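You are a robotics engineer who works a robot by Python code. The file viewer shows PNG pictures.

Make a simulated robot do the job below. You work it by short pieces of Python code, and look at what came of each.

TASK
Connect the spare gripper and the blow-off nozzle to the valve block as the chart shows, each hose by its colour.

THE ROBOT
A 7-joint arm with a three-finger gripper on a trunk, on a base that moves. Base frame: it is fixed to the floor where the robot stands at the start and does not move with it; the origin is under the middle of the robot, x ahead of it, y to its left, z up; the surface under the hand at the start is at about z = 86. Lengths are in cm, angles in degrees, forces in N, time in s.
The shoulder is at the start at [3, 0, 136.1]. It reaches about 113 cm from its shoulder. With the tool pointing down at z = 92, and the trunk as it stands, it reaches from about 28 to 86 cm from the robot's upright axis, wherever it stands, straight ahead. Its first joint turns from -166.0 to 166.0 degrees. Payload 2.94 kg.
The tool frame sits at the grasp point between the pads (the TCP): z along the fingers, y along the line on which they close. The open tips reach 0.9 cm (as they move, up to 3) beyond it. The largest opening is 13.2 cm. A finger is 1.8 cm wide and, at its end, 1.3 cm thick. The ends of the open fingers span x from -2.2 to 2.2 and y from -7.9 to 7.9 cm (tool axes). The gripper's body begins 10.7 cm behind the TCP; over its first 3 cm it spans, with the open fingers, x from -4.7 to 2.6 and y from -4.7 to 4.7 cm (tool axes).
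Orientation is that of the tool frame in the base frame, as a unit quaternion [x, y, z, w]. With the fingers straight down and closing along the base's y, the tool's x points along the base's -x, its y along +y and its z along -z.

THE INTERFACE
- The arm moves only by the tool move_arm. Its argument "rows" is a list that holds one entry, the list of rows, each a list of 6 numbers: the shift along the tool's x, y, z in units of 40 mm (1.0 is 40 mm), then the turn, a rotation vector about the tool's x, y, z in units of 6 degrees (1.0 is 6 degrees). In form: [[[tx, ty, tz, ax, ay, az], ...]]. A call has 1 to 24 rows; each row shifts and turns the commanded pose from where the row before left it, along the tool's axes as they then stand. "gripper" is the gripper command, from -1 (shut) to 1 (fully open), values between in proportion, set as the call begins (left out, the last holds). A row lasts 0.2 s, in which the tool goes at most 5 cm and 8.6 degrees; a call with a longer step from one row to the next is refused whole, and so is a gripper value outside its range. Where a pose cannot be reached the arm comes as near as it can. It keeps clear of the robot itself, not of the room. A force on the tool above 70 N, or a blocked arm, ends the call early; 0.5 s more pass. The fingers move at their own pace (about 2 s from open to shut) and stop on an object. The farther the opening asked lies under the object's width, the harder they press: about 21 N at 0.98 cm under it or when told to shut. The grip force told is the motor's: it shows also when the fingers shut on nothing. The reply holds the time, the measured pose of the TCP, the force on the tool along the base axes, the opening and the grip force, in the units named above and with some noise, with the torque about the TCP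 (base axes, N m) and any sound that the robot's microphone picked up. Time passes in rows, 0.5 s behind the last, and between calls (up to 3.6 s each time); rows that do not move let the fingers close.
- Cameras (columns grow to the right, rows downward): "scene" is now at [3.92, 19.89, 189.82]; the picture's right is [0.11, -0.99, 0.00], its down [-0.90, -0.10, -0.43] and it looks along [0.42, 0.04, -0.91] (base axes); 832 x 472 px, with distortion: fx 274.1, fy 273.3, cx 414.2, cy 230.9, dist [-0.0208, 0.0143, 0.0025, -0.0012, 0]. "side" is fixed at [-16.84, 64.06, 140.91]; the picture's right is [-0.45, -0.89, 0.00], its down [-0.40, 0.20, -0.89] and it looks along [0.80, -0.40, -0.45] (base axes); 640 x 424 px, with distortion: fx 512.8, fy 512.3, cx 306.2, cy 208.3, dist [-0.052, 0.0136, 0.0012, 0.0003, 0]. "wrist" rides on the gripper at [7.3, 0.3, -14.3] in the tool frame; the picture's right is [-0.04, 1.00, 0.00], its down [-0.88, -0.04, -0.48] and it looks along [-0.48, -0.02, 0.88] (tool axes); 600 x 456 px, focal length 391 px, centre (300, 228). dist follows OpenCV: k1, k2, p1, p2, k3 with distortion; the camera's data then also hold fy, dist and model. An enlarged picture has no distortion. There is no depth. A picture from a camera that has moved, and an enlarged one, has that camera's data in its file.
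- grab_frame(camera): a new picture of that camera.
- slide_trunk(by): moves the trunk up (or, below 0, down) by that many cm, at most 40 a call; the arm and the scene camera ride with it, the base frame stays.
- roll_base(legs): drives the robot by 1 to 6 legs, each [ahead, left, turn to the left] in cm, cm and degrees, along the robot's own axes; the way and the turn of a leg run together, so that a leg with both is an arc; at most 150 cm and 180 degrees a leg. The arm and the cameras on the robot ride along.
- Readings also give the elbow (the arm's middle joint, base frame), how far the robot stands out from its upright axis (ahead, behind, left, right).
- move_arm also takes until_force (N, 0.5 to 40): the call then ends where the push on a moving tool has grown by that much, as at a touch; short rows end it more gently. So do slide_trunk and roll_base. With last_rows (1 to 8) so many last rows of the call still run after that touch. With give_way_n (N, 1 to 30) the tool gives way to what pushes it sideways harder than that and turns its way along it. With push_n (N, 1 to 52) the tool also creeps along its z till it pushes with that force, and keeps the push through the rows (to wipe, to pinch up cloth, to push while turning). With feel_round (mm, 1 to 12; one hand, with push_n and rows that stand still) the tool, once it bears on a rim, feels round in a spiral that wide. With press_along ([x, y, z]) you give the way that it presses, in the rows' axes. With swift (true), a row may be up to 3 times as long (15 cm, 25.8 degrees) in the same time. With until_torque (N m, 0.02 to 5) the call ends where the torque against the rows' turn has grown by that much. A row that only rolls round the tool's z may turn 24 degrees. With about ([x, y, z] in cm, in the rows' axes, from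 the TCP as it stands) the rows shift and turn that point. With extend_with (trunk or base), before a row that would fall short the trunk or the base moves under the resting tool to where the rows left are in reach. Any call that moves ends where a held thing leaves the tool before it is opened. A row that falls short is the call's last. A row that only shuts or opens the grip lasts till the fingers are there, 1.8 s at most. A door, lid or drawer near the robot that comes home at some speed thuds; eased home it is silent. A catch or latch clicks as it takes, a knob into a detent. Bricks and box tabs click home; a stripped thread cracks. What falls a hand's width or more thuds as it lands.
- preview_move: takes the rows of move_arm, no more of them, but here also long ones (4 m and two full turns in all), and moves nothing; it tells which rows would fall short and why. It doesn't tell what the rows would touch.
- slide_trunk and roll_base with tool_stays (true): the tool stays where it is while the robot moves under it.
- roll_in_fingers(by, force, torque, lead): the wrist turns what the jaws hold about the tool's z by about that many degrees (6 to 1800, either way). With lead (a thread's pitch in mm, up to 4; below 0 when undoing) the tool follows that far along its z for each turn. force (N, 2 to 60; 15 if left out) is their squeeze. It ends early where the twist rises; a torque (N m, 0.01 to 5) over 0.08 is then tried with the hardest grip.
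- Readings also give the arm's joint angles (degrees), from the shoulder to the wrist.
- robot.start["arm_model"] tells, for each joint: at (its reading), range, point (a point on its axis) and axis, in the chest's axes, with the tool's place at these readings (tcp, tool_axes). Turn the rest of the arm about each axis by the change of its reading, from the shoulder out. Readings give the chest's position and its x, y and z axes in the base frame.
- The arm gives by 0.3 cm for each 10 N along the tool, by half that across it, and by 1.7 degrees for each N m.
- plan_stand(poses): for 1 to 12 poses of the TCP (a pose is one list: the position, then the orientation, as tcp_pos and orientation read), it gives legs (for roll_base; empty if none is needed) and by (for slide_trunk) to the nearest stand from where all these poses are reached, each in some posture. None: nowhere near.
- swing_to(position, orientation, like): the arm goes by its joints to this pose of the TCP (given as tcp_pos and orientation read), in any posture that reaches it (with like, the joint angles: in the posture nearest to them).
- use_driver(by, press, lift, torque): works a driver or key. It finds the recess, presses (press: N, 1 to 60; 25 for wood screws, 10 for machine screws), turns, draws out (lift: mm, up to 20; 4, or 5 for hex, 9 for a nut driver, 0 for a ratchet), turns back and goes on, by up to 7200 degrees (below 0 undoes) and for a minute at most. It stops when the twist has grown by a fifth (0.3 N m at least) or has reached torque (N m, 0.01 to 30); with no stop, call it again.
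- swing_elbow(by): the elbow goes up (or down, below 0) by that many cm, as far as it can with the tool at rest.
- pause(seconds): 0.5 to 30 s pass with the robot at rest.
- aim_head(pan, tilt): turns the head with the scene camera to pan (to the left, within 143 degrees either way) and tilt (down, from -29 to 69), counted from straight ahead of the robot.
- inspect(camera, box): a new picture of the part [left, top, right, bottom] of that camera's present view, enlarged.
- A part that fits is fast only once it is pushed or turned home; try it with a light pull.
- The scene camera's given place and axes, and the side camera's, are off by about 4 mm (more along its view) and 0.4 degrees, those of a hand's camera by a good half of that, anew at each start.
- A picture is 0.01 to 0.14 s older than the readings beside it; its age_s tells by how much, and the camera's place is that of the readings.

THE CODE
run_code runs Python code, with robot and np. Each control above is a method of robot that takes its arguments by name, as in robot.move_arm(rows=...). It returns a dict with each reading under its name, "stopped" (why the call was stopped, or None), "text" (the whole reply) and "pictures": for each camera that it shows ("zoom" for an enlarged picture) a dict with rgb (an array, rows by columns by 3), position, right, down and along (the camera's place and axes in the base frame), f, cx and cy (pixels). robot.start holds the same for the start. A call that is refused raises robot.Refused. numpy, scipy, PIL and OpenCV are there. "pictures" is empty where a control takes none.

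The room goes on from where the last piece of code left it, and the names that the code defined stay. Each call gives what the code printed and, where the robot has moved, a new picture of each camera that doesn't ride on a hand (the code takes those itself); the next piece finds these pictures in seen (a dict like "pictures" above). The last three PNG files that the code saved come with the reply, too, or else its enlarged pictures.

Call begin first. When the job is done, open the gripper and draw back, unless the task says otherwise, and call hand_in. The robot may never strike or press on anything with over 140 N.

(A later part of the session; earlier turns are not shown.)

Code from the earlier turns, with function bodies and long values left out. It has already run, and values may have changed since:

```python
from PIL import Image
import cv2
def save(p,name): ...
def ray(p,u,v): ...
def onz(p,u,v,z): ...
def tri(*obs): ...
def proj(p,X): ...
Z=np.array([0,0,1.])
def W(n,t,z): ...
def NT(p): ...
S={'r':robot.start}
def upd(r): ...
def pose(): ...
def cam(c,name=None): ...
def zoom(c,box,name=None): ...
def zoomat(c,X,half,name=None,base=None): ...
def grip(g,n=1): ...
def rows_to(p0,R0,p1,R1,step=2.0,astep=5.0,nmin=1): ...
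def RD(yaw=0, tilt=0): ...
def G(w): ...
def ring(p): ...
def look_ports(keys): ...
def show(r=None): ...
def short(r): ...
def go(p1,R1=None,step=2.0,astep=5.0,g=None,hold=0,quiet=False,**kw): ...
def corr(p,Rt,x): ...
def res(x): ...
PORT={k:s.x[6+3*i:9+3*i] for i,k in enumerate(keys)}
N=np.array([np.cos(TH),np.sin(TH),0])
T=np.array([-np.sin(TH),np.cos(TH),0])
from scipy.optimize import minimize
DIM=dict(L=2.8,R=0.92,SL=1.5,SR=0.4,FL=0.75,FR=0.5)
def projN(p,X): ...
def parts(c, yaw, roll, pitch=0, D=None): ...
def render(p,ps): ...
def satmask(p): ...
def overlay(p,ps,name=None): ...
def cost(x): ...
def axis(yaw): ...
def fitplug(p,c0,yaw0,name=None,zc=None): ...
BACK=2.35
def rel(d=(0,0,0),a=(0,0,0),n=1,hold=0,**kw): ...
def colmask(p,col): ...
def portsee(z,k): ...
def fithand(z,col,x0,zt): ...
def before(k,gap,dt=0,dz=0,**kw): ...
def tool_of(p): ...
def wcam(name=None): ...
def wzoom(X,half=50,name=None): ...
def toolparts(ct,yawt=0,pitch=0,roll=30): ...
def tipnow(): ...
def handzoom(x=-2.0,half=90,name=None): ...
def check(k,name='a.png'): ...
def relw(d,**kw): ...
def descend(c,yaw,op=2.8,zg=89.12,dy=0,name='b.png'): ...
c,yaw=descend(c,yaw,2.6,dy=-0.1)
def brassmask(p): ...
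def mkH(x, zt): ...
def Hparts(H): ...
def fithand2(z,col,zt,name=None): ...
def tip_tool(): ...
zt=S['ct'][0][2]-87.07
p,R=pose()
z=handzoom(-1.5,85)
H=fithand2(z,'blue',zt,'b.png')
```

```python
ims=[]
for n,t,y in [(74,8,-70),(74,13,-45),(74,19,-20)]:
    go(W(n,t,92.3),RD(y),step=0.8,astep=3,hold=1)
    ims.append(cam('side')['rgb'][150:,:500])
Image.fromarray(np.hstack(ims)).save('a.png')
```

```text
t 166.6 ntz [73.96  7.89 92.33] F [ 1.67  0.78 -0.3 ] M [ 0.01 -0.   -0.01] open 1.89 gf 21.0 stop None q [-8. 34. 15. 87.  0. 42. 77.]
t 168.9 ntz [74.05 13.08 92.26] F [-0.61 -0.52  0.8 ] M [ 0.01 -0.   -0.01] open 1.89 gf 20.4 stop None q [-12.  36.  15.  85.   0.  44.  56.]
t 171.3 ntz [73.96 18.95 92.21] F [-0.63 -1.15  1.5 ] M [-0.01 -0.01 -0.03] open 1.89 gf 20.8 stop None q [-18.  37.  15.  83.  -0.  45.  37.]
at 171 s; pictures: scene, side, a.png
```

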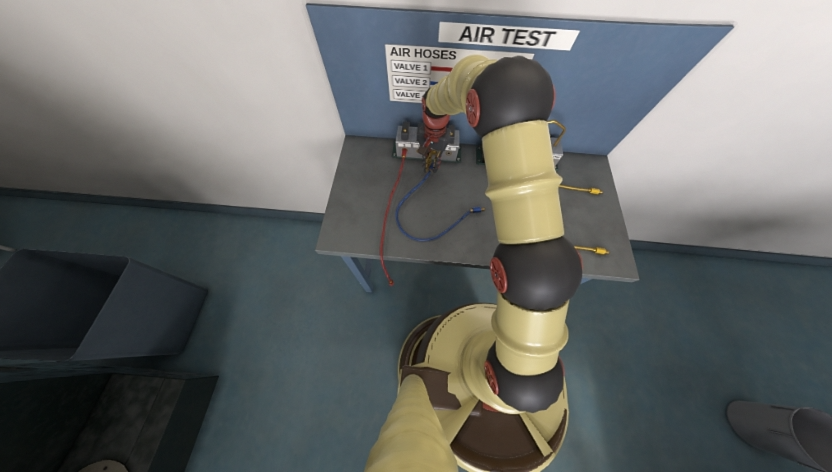

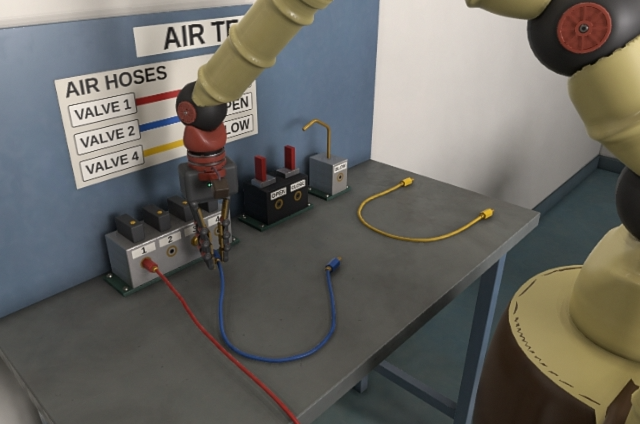

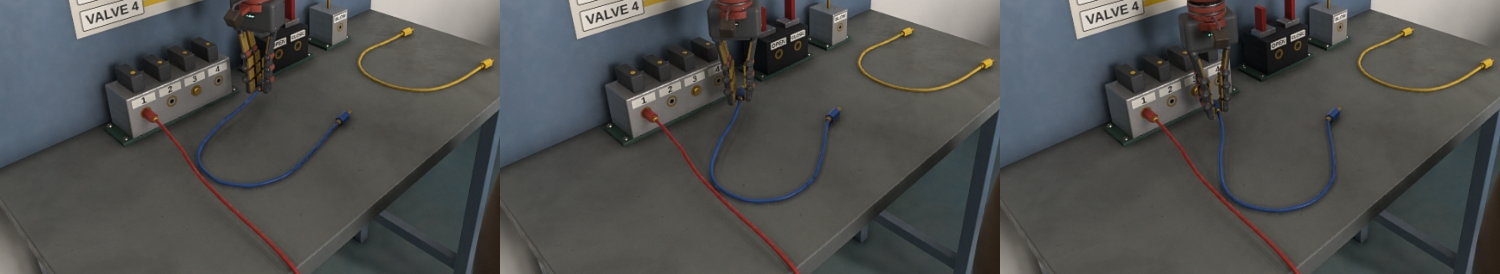

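```python
def check(k,name='a.png'):
    z=handzoom(-2.3,90)
    im=overlay(z,Hparts(H))
    an=np.linspace(0,2*np.pi,40)
    for rr in (1.1,0.44):
        q=projN(z,PORT[k]+rr*(np.outer(np.cos(an),T)+np.outer(np.sin(an),Z)))
        cv2.polylines(im,[(q*16).astype(np.int32)],True,(0,255,255),1,cv2.LINE_AA,4)
    Image.fromarray(np.hstack([z['rgb'],im])).save(name)
    d=NT(tipnow()-PORT[k]);print('tip - port',d); return d
def before(k,gap,dt=0,dz=0,tilt=0,**kw):
    R=RD(-H['yaw'],tilt); return go(PORT[k]-N*gap+T*dt+Z*dz-R@tip_tool(),R,**kw)
before('v2',2.0,step=0.8,astep=3,hold=3,tilt=-1)
z=handzoom(-1.5,85);H=fithand2(z,'blue',2.07,'b.png')
before('v2',0.4,step=0.4,hold=3,tilt=-1); check('v2')
```

```text
t 173.4 ntz [74.92 23.92 93.05] F [0.03 0.18 0.  ] M [-0.04  0.    0.03] open 1.89 gf 21.1 stop None q [-21.  41.  13.  78.   0.  50.  20.]
{'c': array([-2.34, -0.02,  1.94]), 'yaw': np.float64(-0.8418875794054412), 'roll': np.float64(32.27588544012009), 'pitch': np.float64(4.538259054294917)}
t 175.1 ntz [76.79 24.16 93.17] F [-0.15 -0.13 -0.09] M [ 0.   -0.02 -0.03] open 1.89 gf 20.8 stop None q [-21.  43.  12.  74.   0.  52.  19.]
tip - port [-0.22  0.26 -0.06]
at 175 s; pictures: scene, side, b.png, a.png
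```

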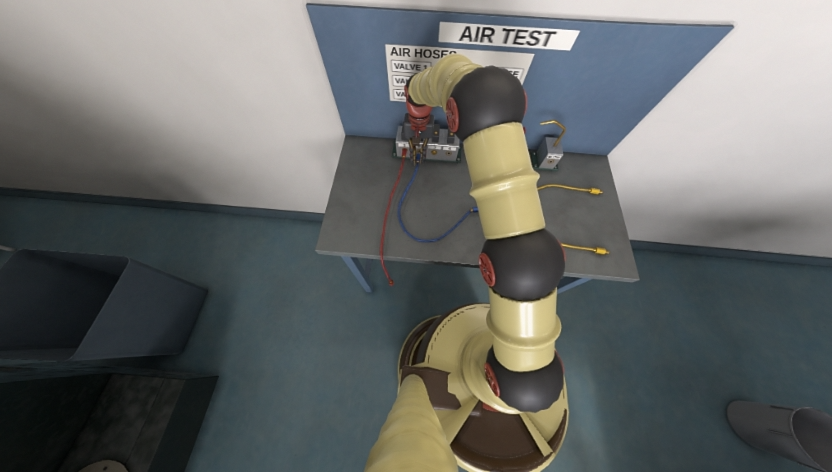

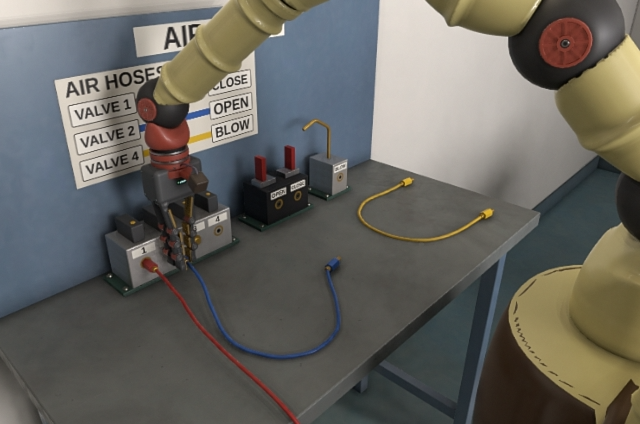

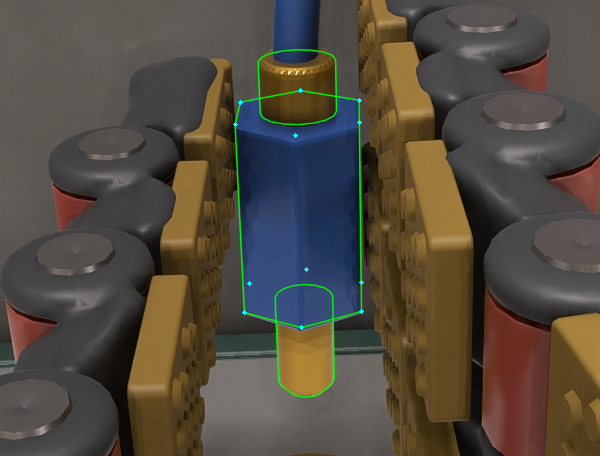

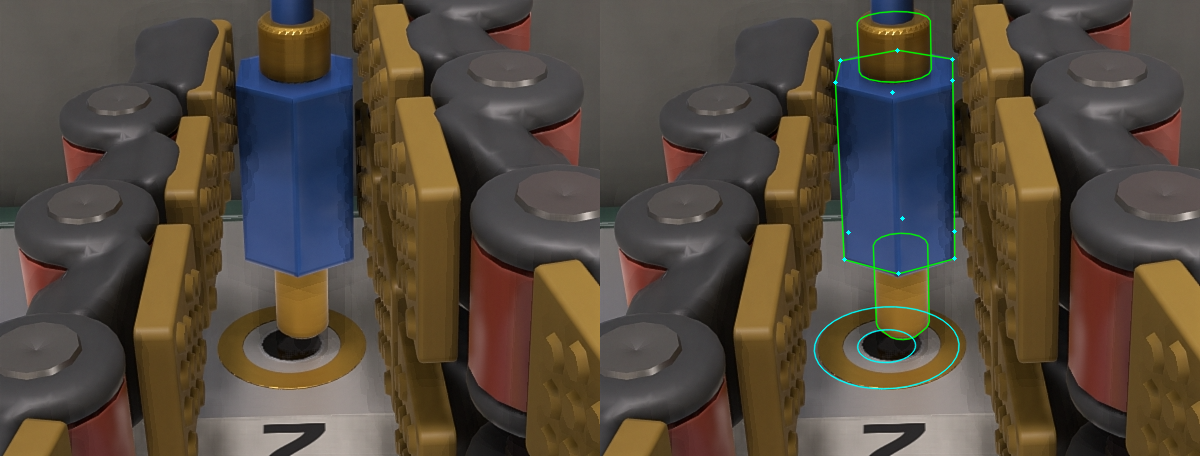

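```python
relw((0,-0.18,0.06),hold=2); check('v2','a.png')
relw((1.6,0,0.05),n=16,until_force=6); check('v2','b.png')
```

```text
t 175.8 ntz [76.77 23.89 93.11] F [-0.03  0.35 -1.05] M [ 0.   -0.02 -0.01] open 1.89 gf 20.9 stop None q [-21.  43.  12.  74.   0.  52.  19.]
tip - port [-0.12 -0.13  0.11]
t 177.6 ntz [77.04 24.06 93.16] F [-1.93 -0.04  1.7 ] M [-0.01 -0.05 -0.02] open 1.89 gf 21.0 stop stopped in row 6: the force on the tool changed by as much as was asked; the commanded pose now lies on the row's line, as far along as the tool got q [-21.  44.  11.  74.   0.  52.  19.]
   !! stopped in row 6 : the force on the tool changed by as much as was asked; the commanded pose now lies on the row's line, as far along as the tool got
tip - port [-0.06 -0.06  0.09]
at 178 s; pictures: scene, side, a.png, b.png
```

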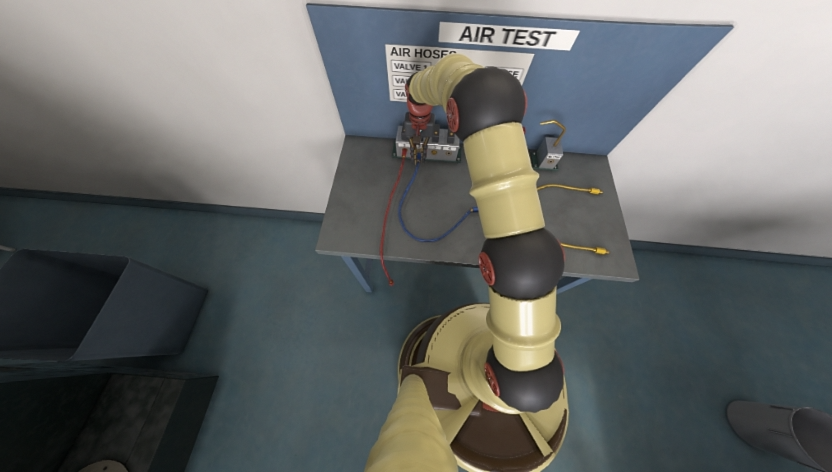

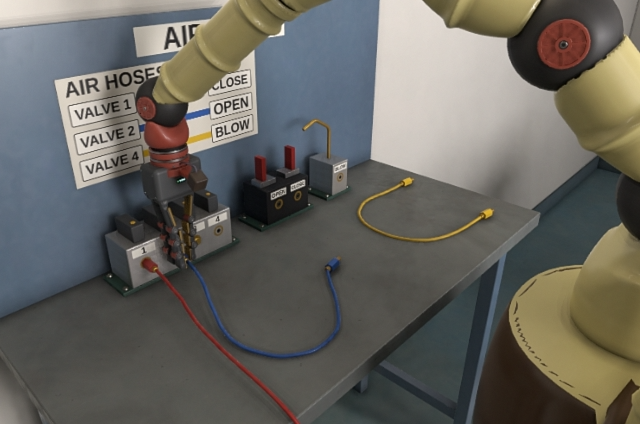

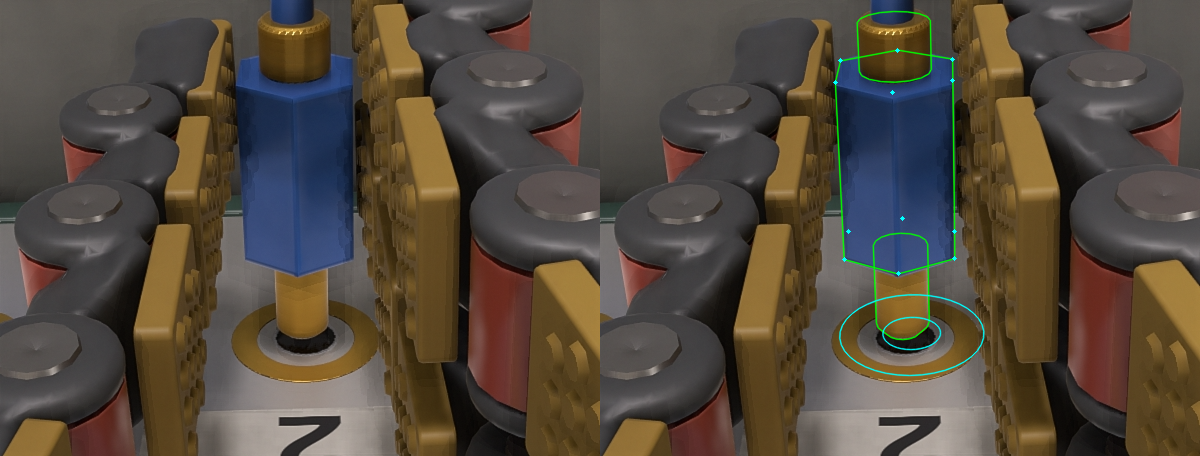

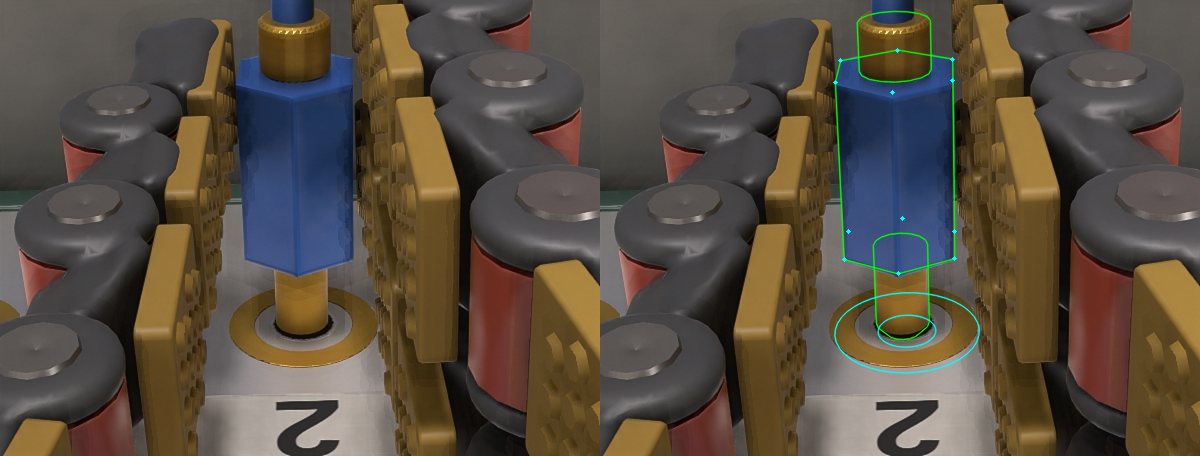

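```python
relw((0,0.02,0.1),hold=1)
relw((1.4,0,0.05),n=14,until_force=6); check('v2','b.png')
```

```text
t 178.0 ntz [77.05 24.05 93.16] F [-2.43  0.35  1.3 ] M [ 0.01  0.01 -0.01] open 1.89 gf 20.8 stop None q [-21.  44.  11.  74.   0.  52.  19.]
t 179.5 ntz [77.03 23.97 93.32] F [-1.02  1.01  0.6 ] M [ 0.01 -0.01  0.01] open 1.89 gf 20.6 stop stopped in row 5: the force on the tool changed by as much as was asked; the commanded pose now lies on the row's line, as far along as the tool got q [-20.  44.  11.  73.   0.  53.  19.]
   !! stopped in row 5 : the force on the tool changed by as much as was asked; the commanded pose now lies on the row's line, as far along as the tool got
tip - port [ 0.11 -0.03  0.14]
at 180 s; pictures: scene, side, b.png
```

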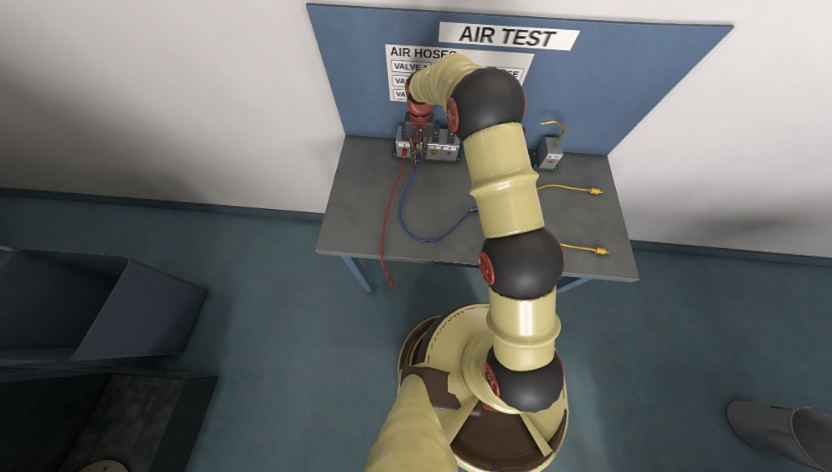

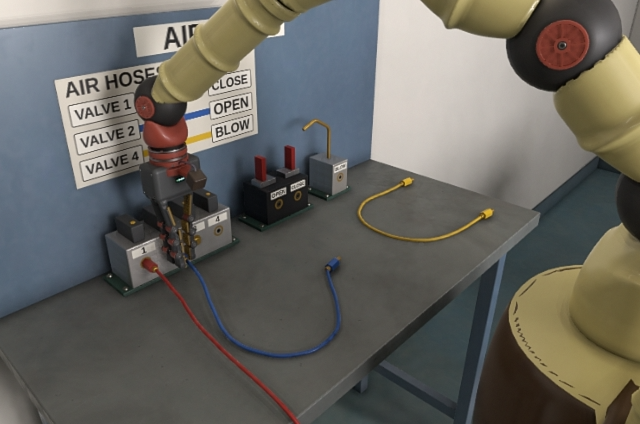

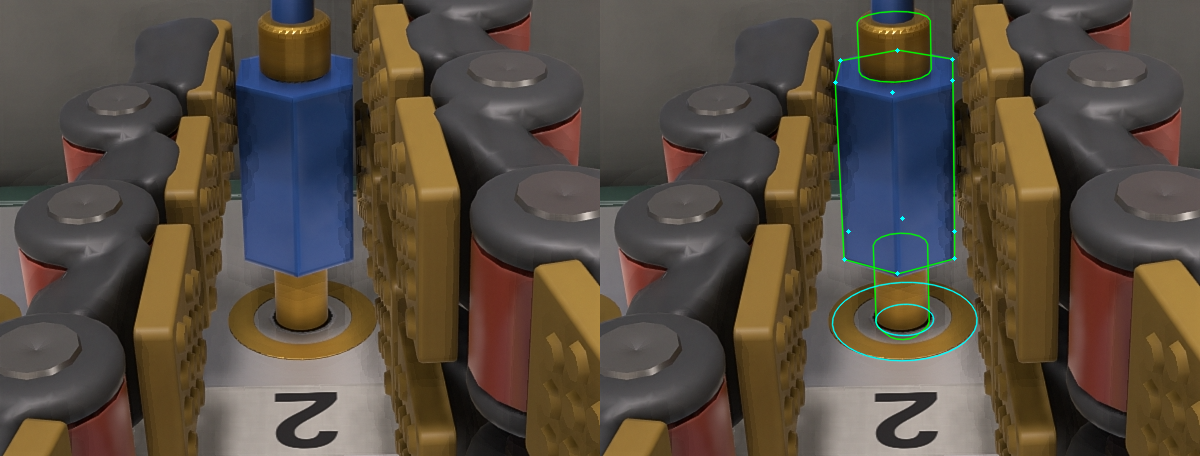

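```python
relw((1.2,0.03,0.05),n=12,until_force=10); check('v2','b.png')
```

```text
t 182.1 ntz [77.86 24.09 93.32] F [-9.01  0.08  0.7 ] M [-0.01  0.17 -0.01] open 1.89 gf 20.9 stop None q [-20.  45.  11.  71.   0.  54.  18.]
tip - port [ 0.87  0.07 -0.04]
at 182 s; pictures: scene, side, b.png
```

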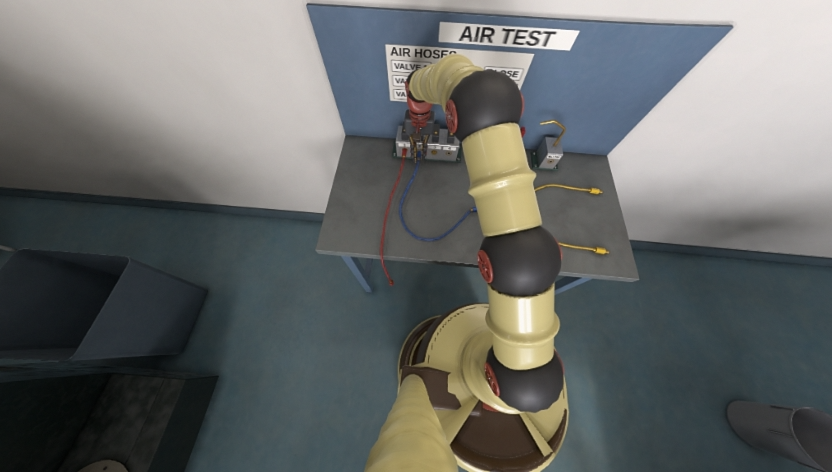

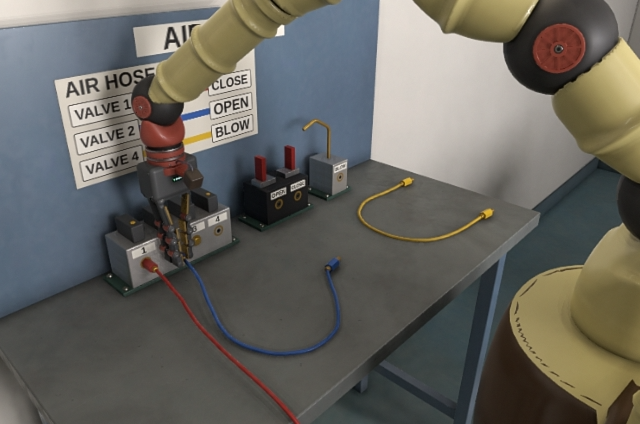

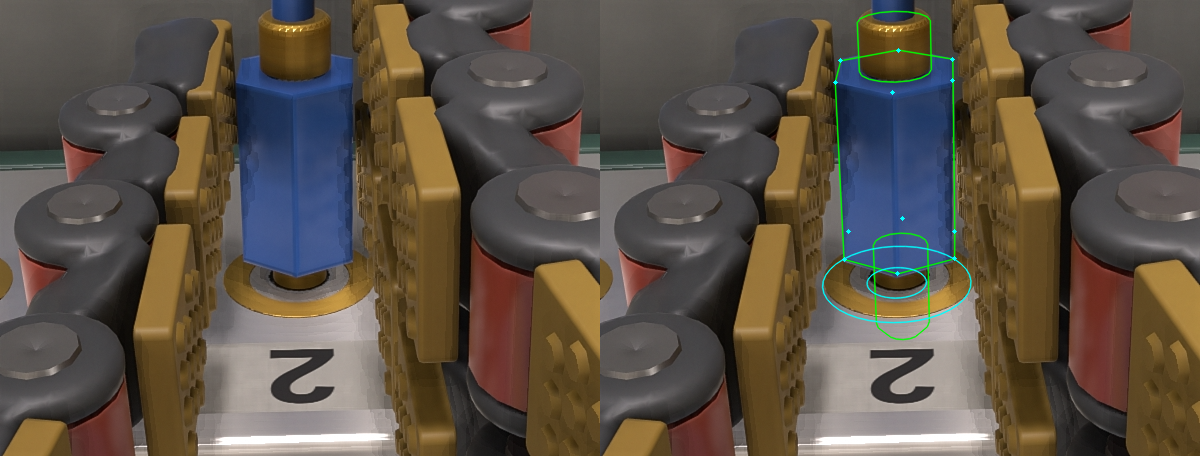

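```python
r=relw((1.0,0,0.2),n=12,until_force=18); check('v2','b.png')
```

```text
t 184.8 ntz [78.53 24.03 93.31] F [-18.23  -1.57   0.3 ] M [-0.01  0.39  0.04] open 1.89 gf 21.0 stop None q [-20.  47.  10.  69.   1.  56.  18.]
   !! heard : snap
tip - port [ 1.51 -0.07  0.04]
at 185 s; pictures: scene, side, b.png
```

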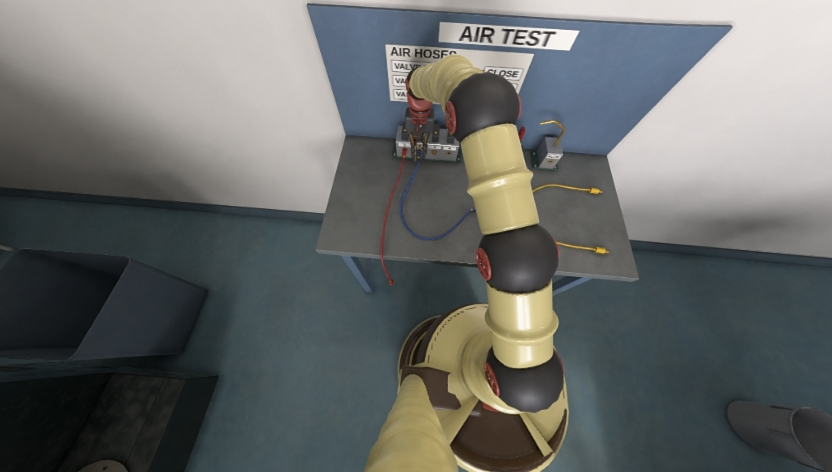

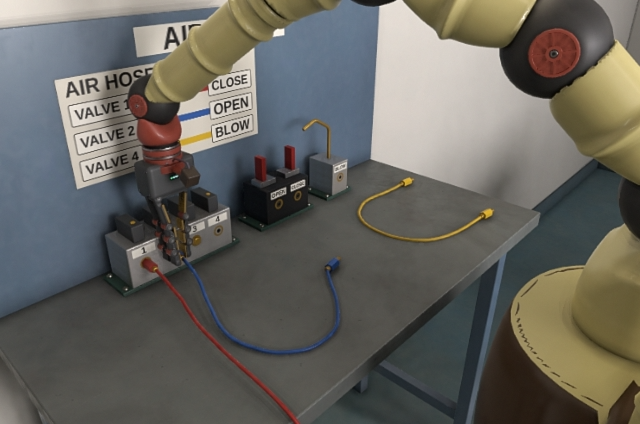

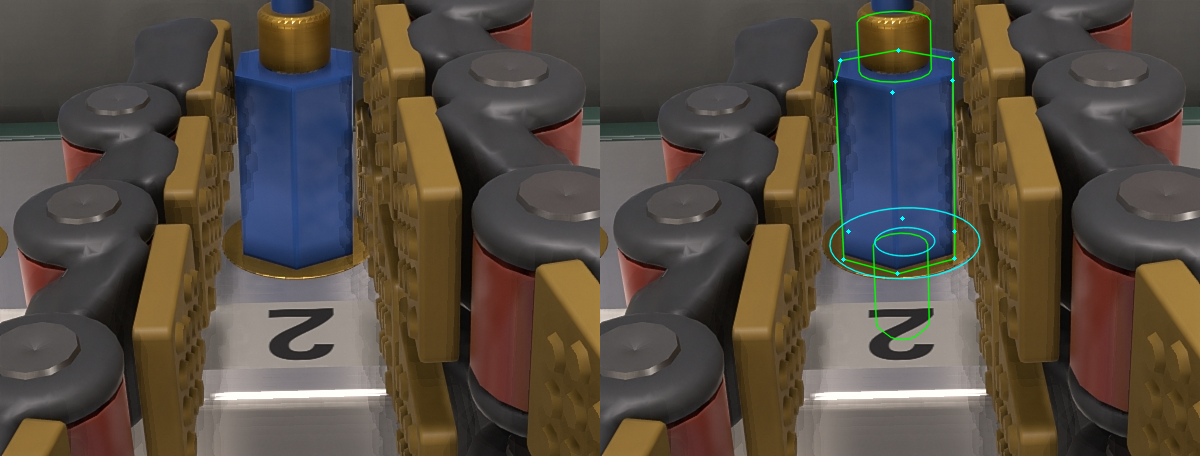

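```python
def pulltest():
    f=NT(np.array(S['r']['force']))
    r=relw((f[0]/22,0,f[0]/70),n=4,hold=3)
    r=relw((-0.3,0,-0.08),n=3,hold=3)
    f=NT(np.array(r['mean force']))
    if f[0]<4.5: r=relw((-0.15,0,-0.03),n=2,hold=3); f=NT(np.array(r['mean force']))
    return f
def release(f):
    relw((f[0]/24,0,0),n=2,hold=1)
    grip(G(3.4),3)
    relw((-1.2,0,0.3),n=2)
    go(pose()[0]+W(-2,0,6),RD(0),step=1.5,hold=2)
f=pulltest(); check('v2','a.png')
assert f[0]>4
release(f)
wzoom(PORT['v2']-N*1.5+T*2,110,'b.png')
go(W(61,5,97),RD(-60),g=G(6),step=2.5,hold=3); w=wcam('c.png')
```

```text
t 186.3 ntz [78.48 24.01 93.27] F [ 0.84  0.3  -1.5 ] M [0.03 0.08 0.04] open 1.89 gf 21.3 stop None q [-20.  45.  11.  71.   0.  54.  18.]
t 187.6 ntz [78.44 23.94 93.17] F [ 7.83 -1.39 -2.48] M [-0.02 -0.08 -0.04] open 1.89 gf 20.9 stop None q [-20.  45.  11.  72.   0.  53.  19.]
tip - port [ 1.54 -0.03  0.09]
t 188.3 ntz [78.45 23.94 93.18] F [ 3.85 -0.23 -1.3 ] M [-0.02 -0.06 -0.01] open 1.89 gf 20.8 stop None q [-20.  45.  11.  71.   0.  54.  19.]
t 190.5 ntz [77.22 24.09 93.48] F [ 0.52 -0.61  0.5 ] M [ 0.02 -0.02  0.01] open 3.43 gf 0.1 stop None q [-21.  44.  11.  73.   0.  53.  19.]
t 192.2 ntz [75.29 24.07 99.38] F [-0.06 -0.03  0.11] M [ 0.02 -0.01  0.02] open 3.43 gf 0.0 stop None q [-21.  36.  11.  78.   0.  54.  20.]
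t 195.4 ntz [60.94  5.   97.13] F [-0.19 -0.54  0.2 ] M [0.   0.   0.04] open 6.01 gf 0.0 stop None q [ -7.  15.  22. 106.  -0.  37.  66.]
at 195 s; pictures: scene, side, a.png, b.png, c.png
```

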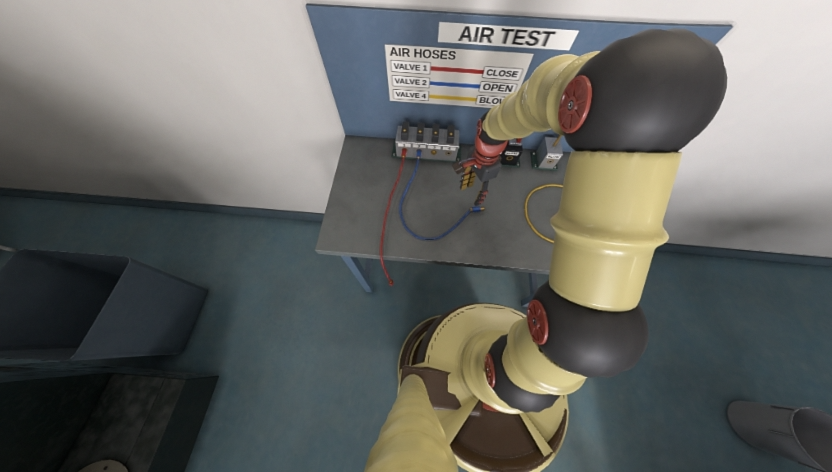

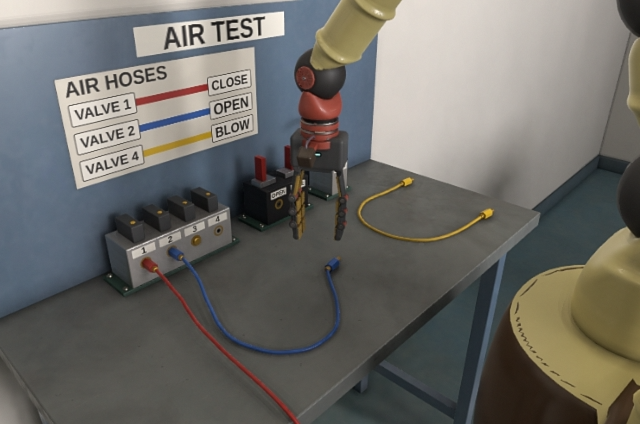

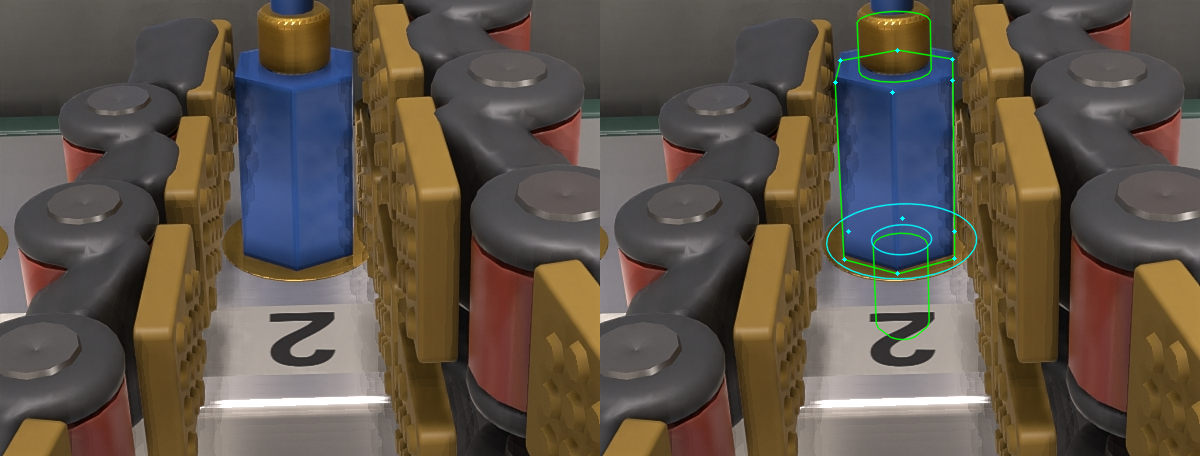

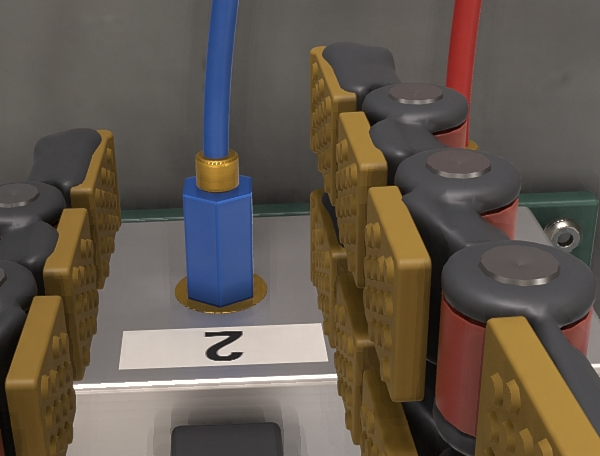

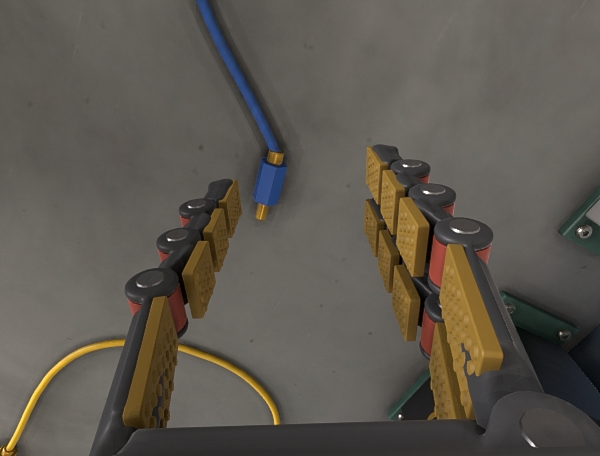

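```python
def guess(w,tip,rear):
    a=onz(w,*tip,87.0);b=onz(w,*rear,87.0);d=NT(a-b);yaw=np.degrees(np.arctan2(d[1],d[0]))
    return a-axis(yaw)*1.45,yaw
c,yaw=guess(w,(260,219),(277,153));print(NT(c),yaw)
z=wzoom(c-axis(yaw),60); c,yaw=fitplug(z,NT(c),yaw,'a.png')
c,yaw=descend(c,yaw,3.0,zg=89.15)
zoomat('side',c,35,'c.png')
```

```text
[60.32  0.42 87.  ] -78.4909464608839
plug front [60.27  0.54 87.04] yaw -78.1 roll 16 fit 0.95
t 197.3 ntz [59.69  2.89 91.6 ] F [ 0.02 -0.21 -0.35] M [ 0.03 -0.02  0.  ] open 3.02 gf 0.0 stop None q [ -4.  17.  25. 107.  -0.  30.  81.]
plug front [60.37  0.66 87.05] yaw -77.7 roll 17 fit 0.94
t 199.5 ntz [59.98  3.   89.1 ] F [0.1  0.06 0.22] M [-0.04 -0.01 -0.01] open 3.02 gf 0.0 stop None q [ -4.  20.  26. 106.   1.  28.  80.]
plug front [60.36  0.61 87.05] yaw -78.0 roll 17 fit 0.94
in tool [-2.37 -0.06  2.09] [-1.   -0.   -0.01] cam tcp [59.91  2.93 89.15]
at 200 s; pictures: scene, side, a.png, b.png, c.png
```

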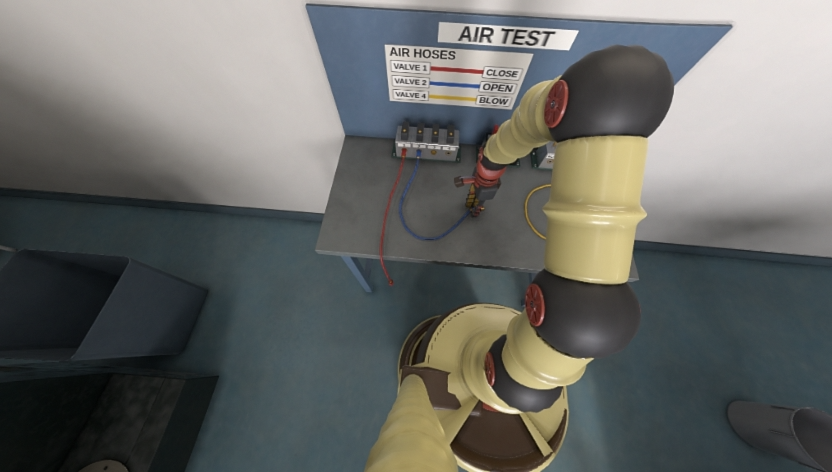

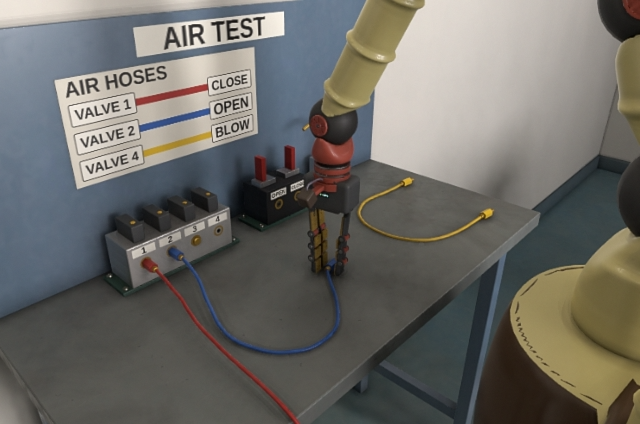

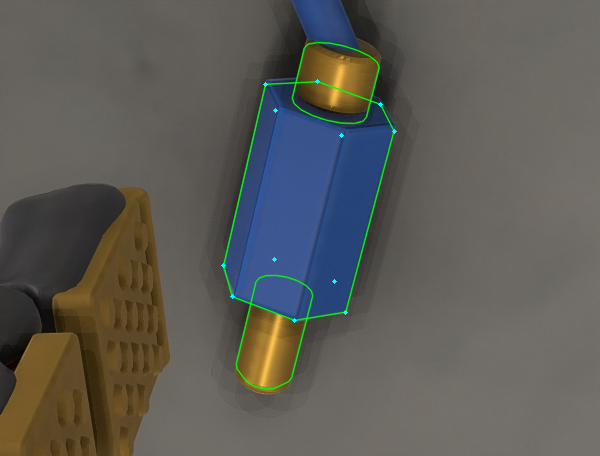

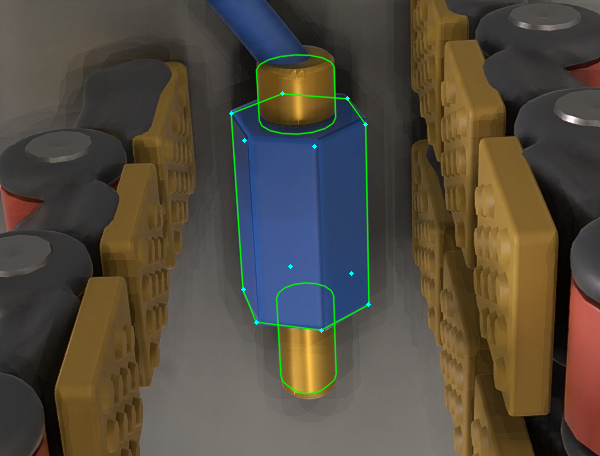

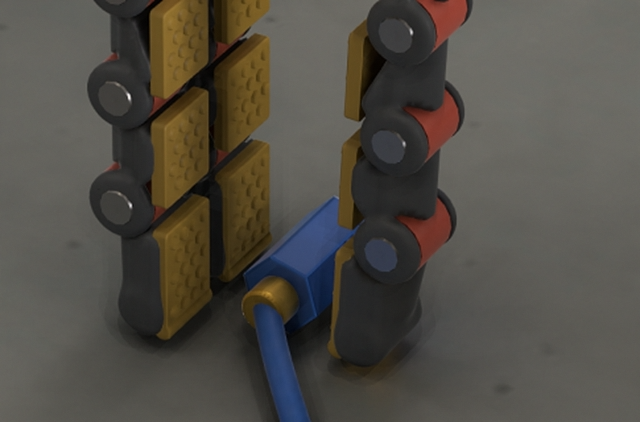

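```python
DIM.update(L=2.78,SL=1.5)
z0=(pose()[0][2]+S['ct'][0][2])/2
grip(-1,4);show()
z=handzoom(-1.5,85); zt=(2*z0+pose()[0][2]+S['ct'][0][2])/4-87.07; print(zt)
H=fithand2(z,'blue',zt,'a.png')
p,R=pose()
go(p+W(0,0,3.5),R,step=0.8)
go(W(67,0,93),RD(-35),step=1,astep=4)
before('open',2.0,step=1,astep=4,hold=3)
z=handzoom(-1.5,85);H=fithand2(z,'blue',zt,'b.png')
before('open',0.45,step=0.4,hold=3); check('open','c.png')
```

```text
t 201.1 ntz [59.99  2.97 89.14] F [0.08 0.24 0.01] M [0.01 0.02 0.01] open 1.78 gf 20.6 stop None q [ -4.  20.  26. 106.   1.  28.  80.]
2.075556121214049
{'c': array([-2.32,  0.  ,  2.04]), 'yaw': np.float64(-0.29446201517575754), 'roll': np.float64(38.42537830517602), 'pitch': np.float64(1.38221277147067)}
t 202.6 ntz [60.    2.97 92.71] F [-0.5   0.08 -0.7 ] M [-0.01  0.   -0.03] open 1.78 gf 21.1 stop None q [ -4.  16.  25. 107.   0.  32.  81.]
t 205.2 ntz [66.89 -0.11 92.98] F [-0.18  0.38  0.  ] M [-0.01 -0.03 -0.02] open 1.78 gf 21.3 stop None q [-1. 24. 22. 97.  0. 37. 36.]
t 207.8 ntz [74.92 -3.75 93.05] F [ 0.19  0.12 -0.37] M [-0.02  0.02  0.  ] open 1.78 gf 20.9 stop None q [ 2. 34. 18. 83.  0. 45. -4.]
{'c': array([-2.31, -0.01,  2.01]), 'yaw': np.float64(-0.8426299702866263), 'roll': np.float64(26.50175199282698), 'pitch': np.float64(2.273998262082226)}
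t 209.8 ntz [76.73 -3.87 92.7 ] F [ 0.12  0.   -0.38] M [0.   0.   0.02] open 1.78 gf 20.6 stop None q [ 2. 36. 17. 81.  0. 46. -4.]
tip - port [-0.25  0.08 -0.08]
at 210 s; pictures: scene, side, a.png, b.png, c.png
```

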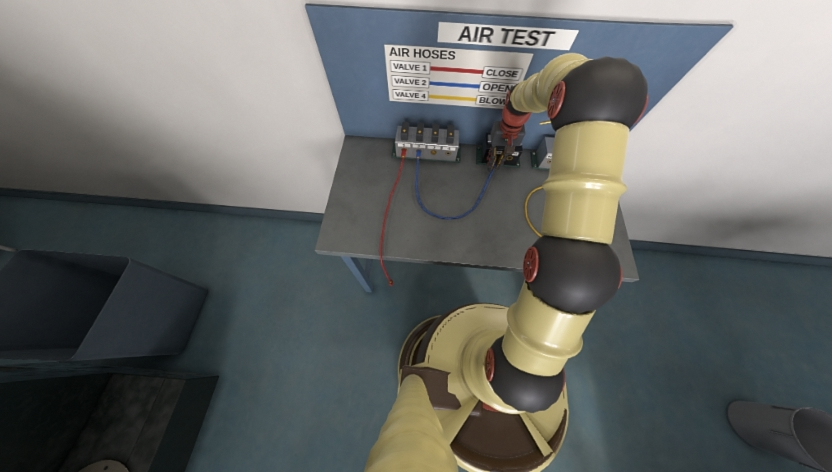

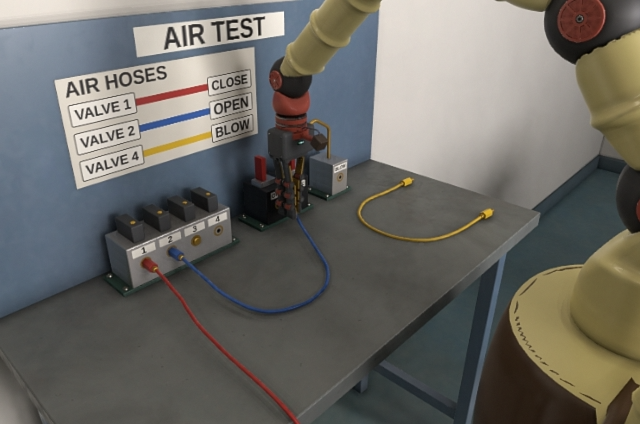

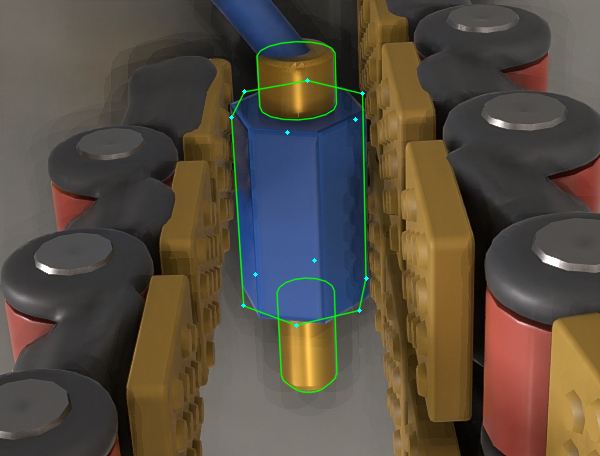

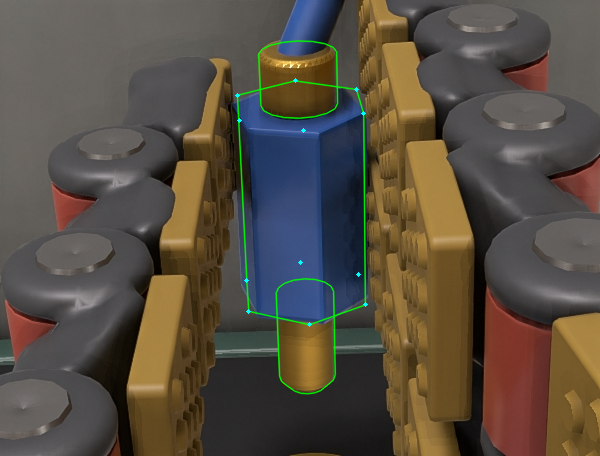

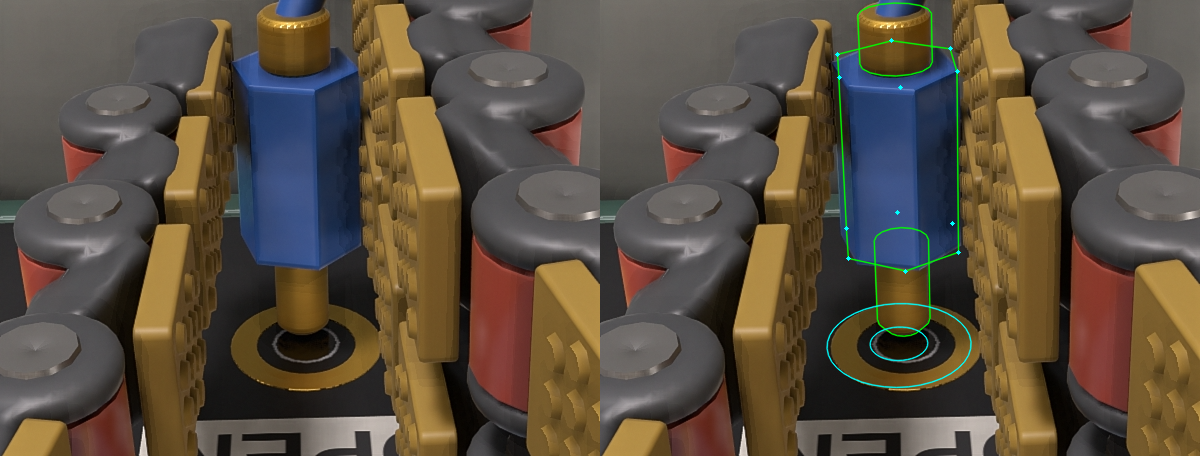

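```python
relw((0,0.05,0.25),hold=2); check('open','a.png')
relw((1.5,0,0.05),n=15,until_force=7); check('open','b.png')
```

```text
t 210.5 ntz [76.83 -3.64 93.05] F [-0.33  0.1  -0.12] M [ 0.02 -0.02  0.02] open 1.78 gf 20.9 stop None q [ 2. 35. 17. 81.  0. 46. -4.]
tip - port [-0.27  0.17  0.08]
t 212.6 ntz [77.08 -3.66 93.18] F [-1.73  1.37  2.4 ] M [ 0.01 -0.04  0.  ] open 1.78 gf 20.6 stop stopped in row 8: the force on the tool changed by as much as was asked; the commanded pose now lies on the row's line, as far along as the tool got q [ 2. 36. 17. 80.  0. 46. -4.]
   !! stopped in row 8 : the force on the tool changed by as much as was asked; the commanded pose now lies on the row's line, as far along as the tool got
tip - port [0.12 0.02 0.21]
at 213 s; pictures: scene, side, a.png, b.png
```

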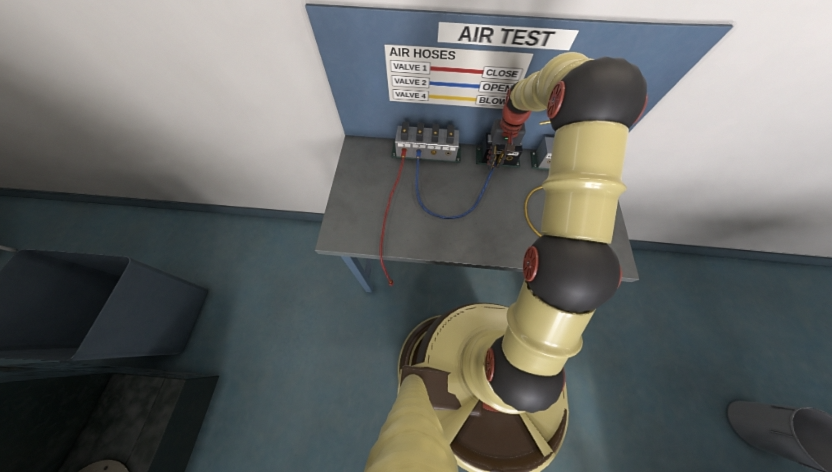

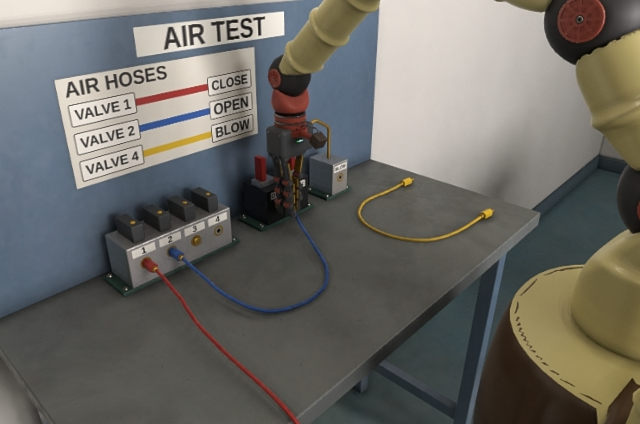

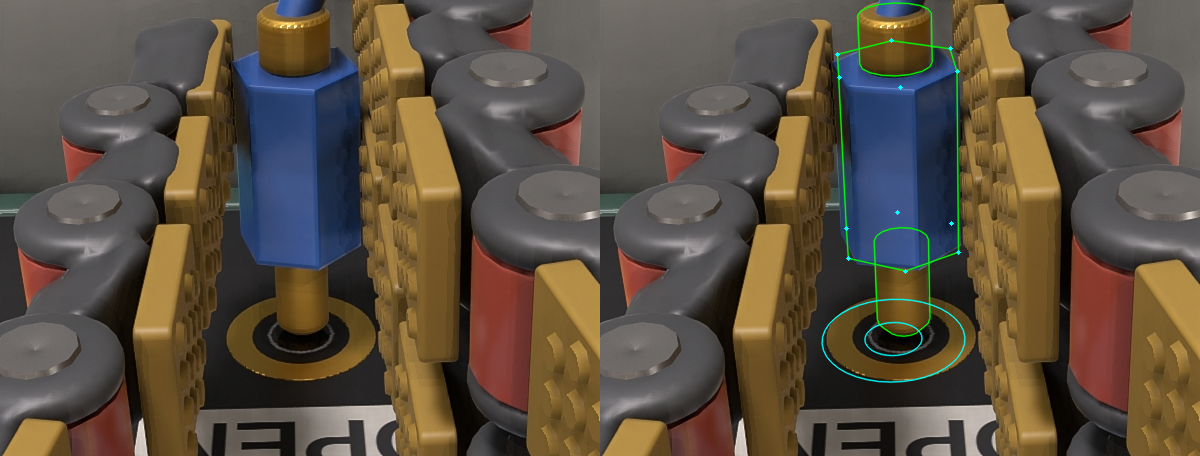

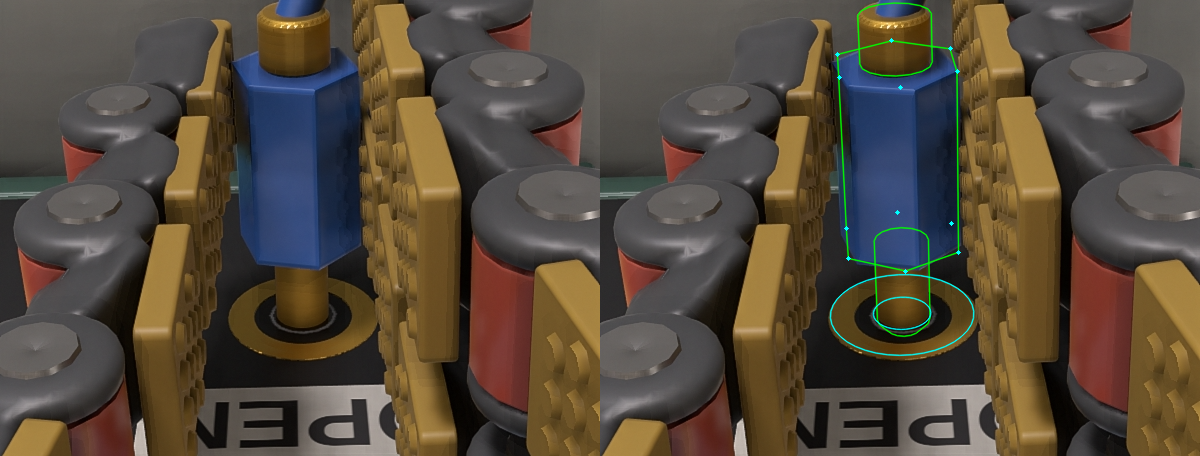

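```python
relw((0,0.05,0.1),hold=1)
relw((1.2,0.0,0.05),n=12,until_force=12); check('open','b.png')
```

```text
t 213.0 ntz [77.09 -3.64 93.2 ] F [-1.4  -1.51 -0.4 ] M [-0.02  0.02  0.  ] open 1.78 gf 21.0 stop None q [ 2. 36. 17. 80.  0. 46. -4.]
t 215.8 ntz [77.91 -3.83 93.2 ] F [-10.42  -0.58   2.5 ] M [-0.03  0.17  0.  ] open 1.78 gf 20.7 stop None q [ 2. 38. 16. 78.  0. 48. -4.]
tip - port [0.91 0.02 0.12]
at 216 s; pictures: scene, side, b.png
```

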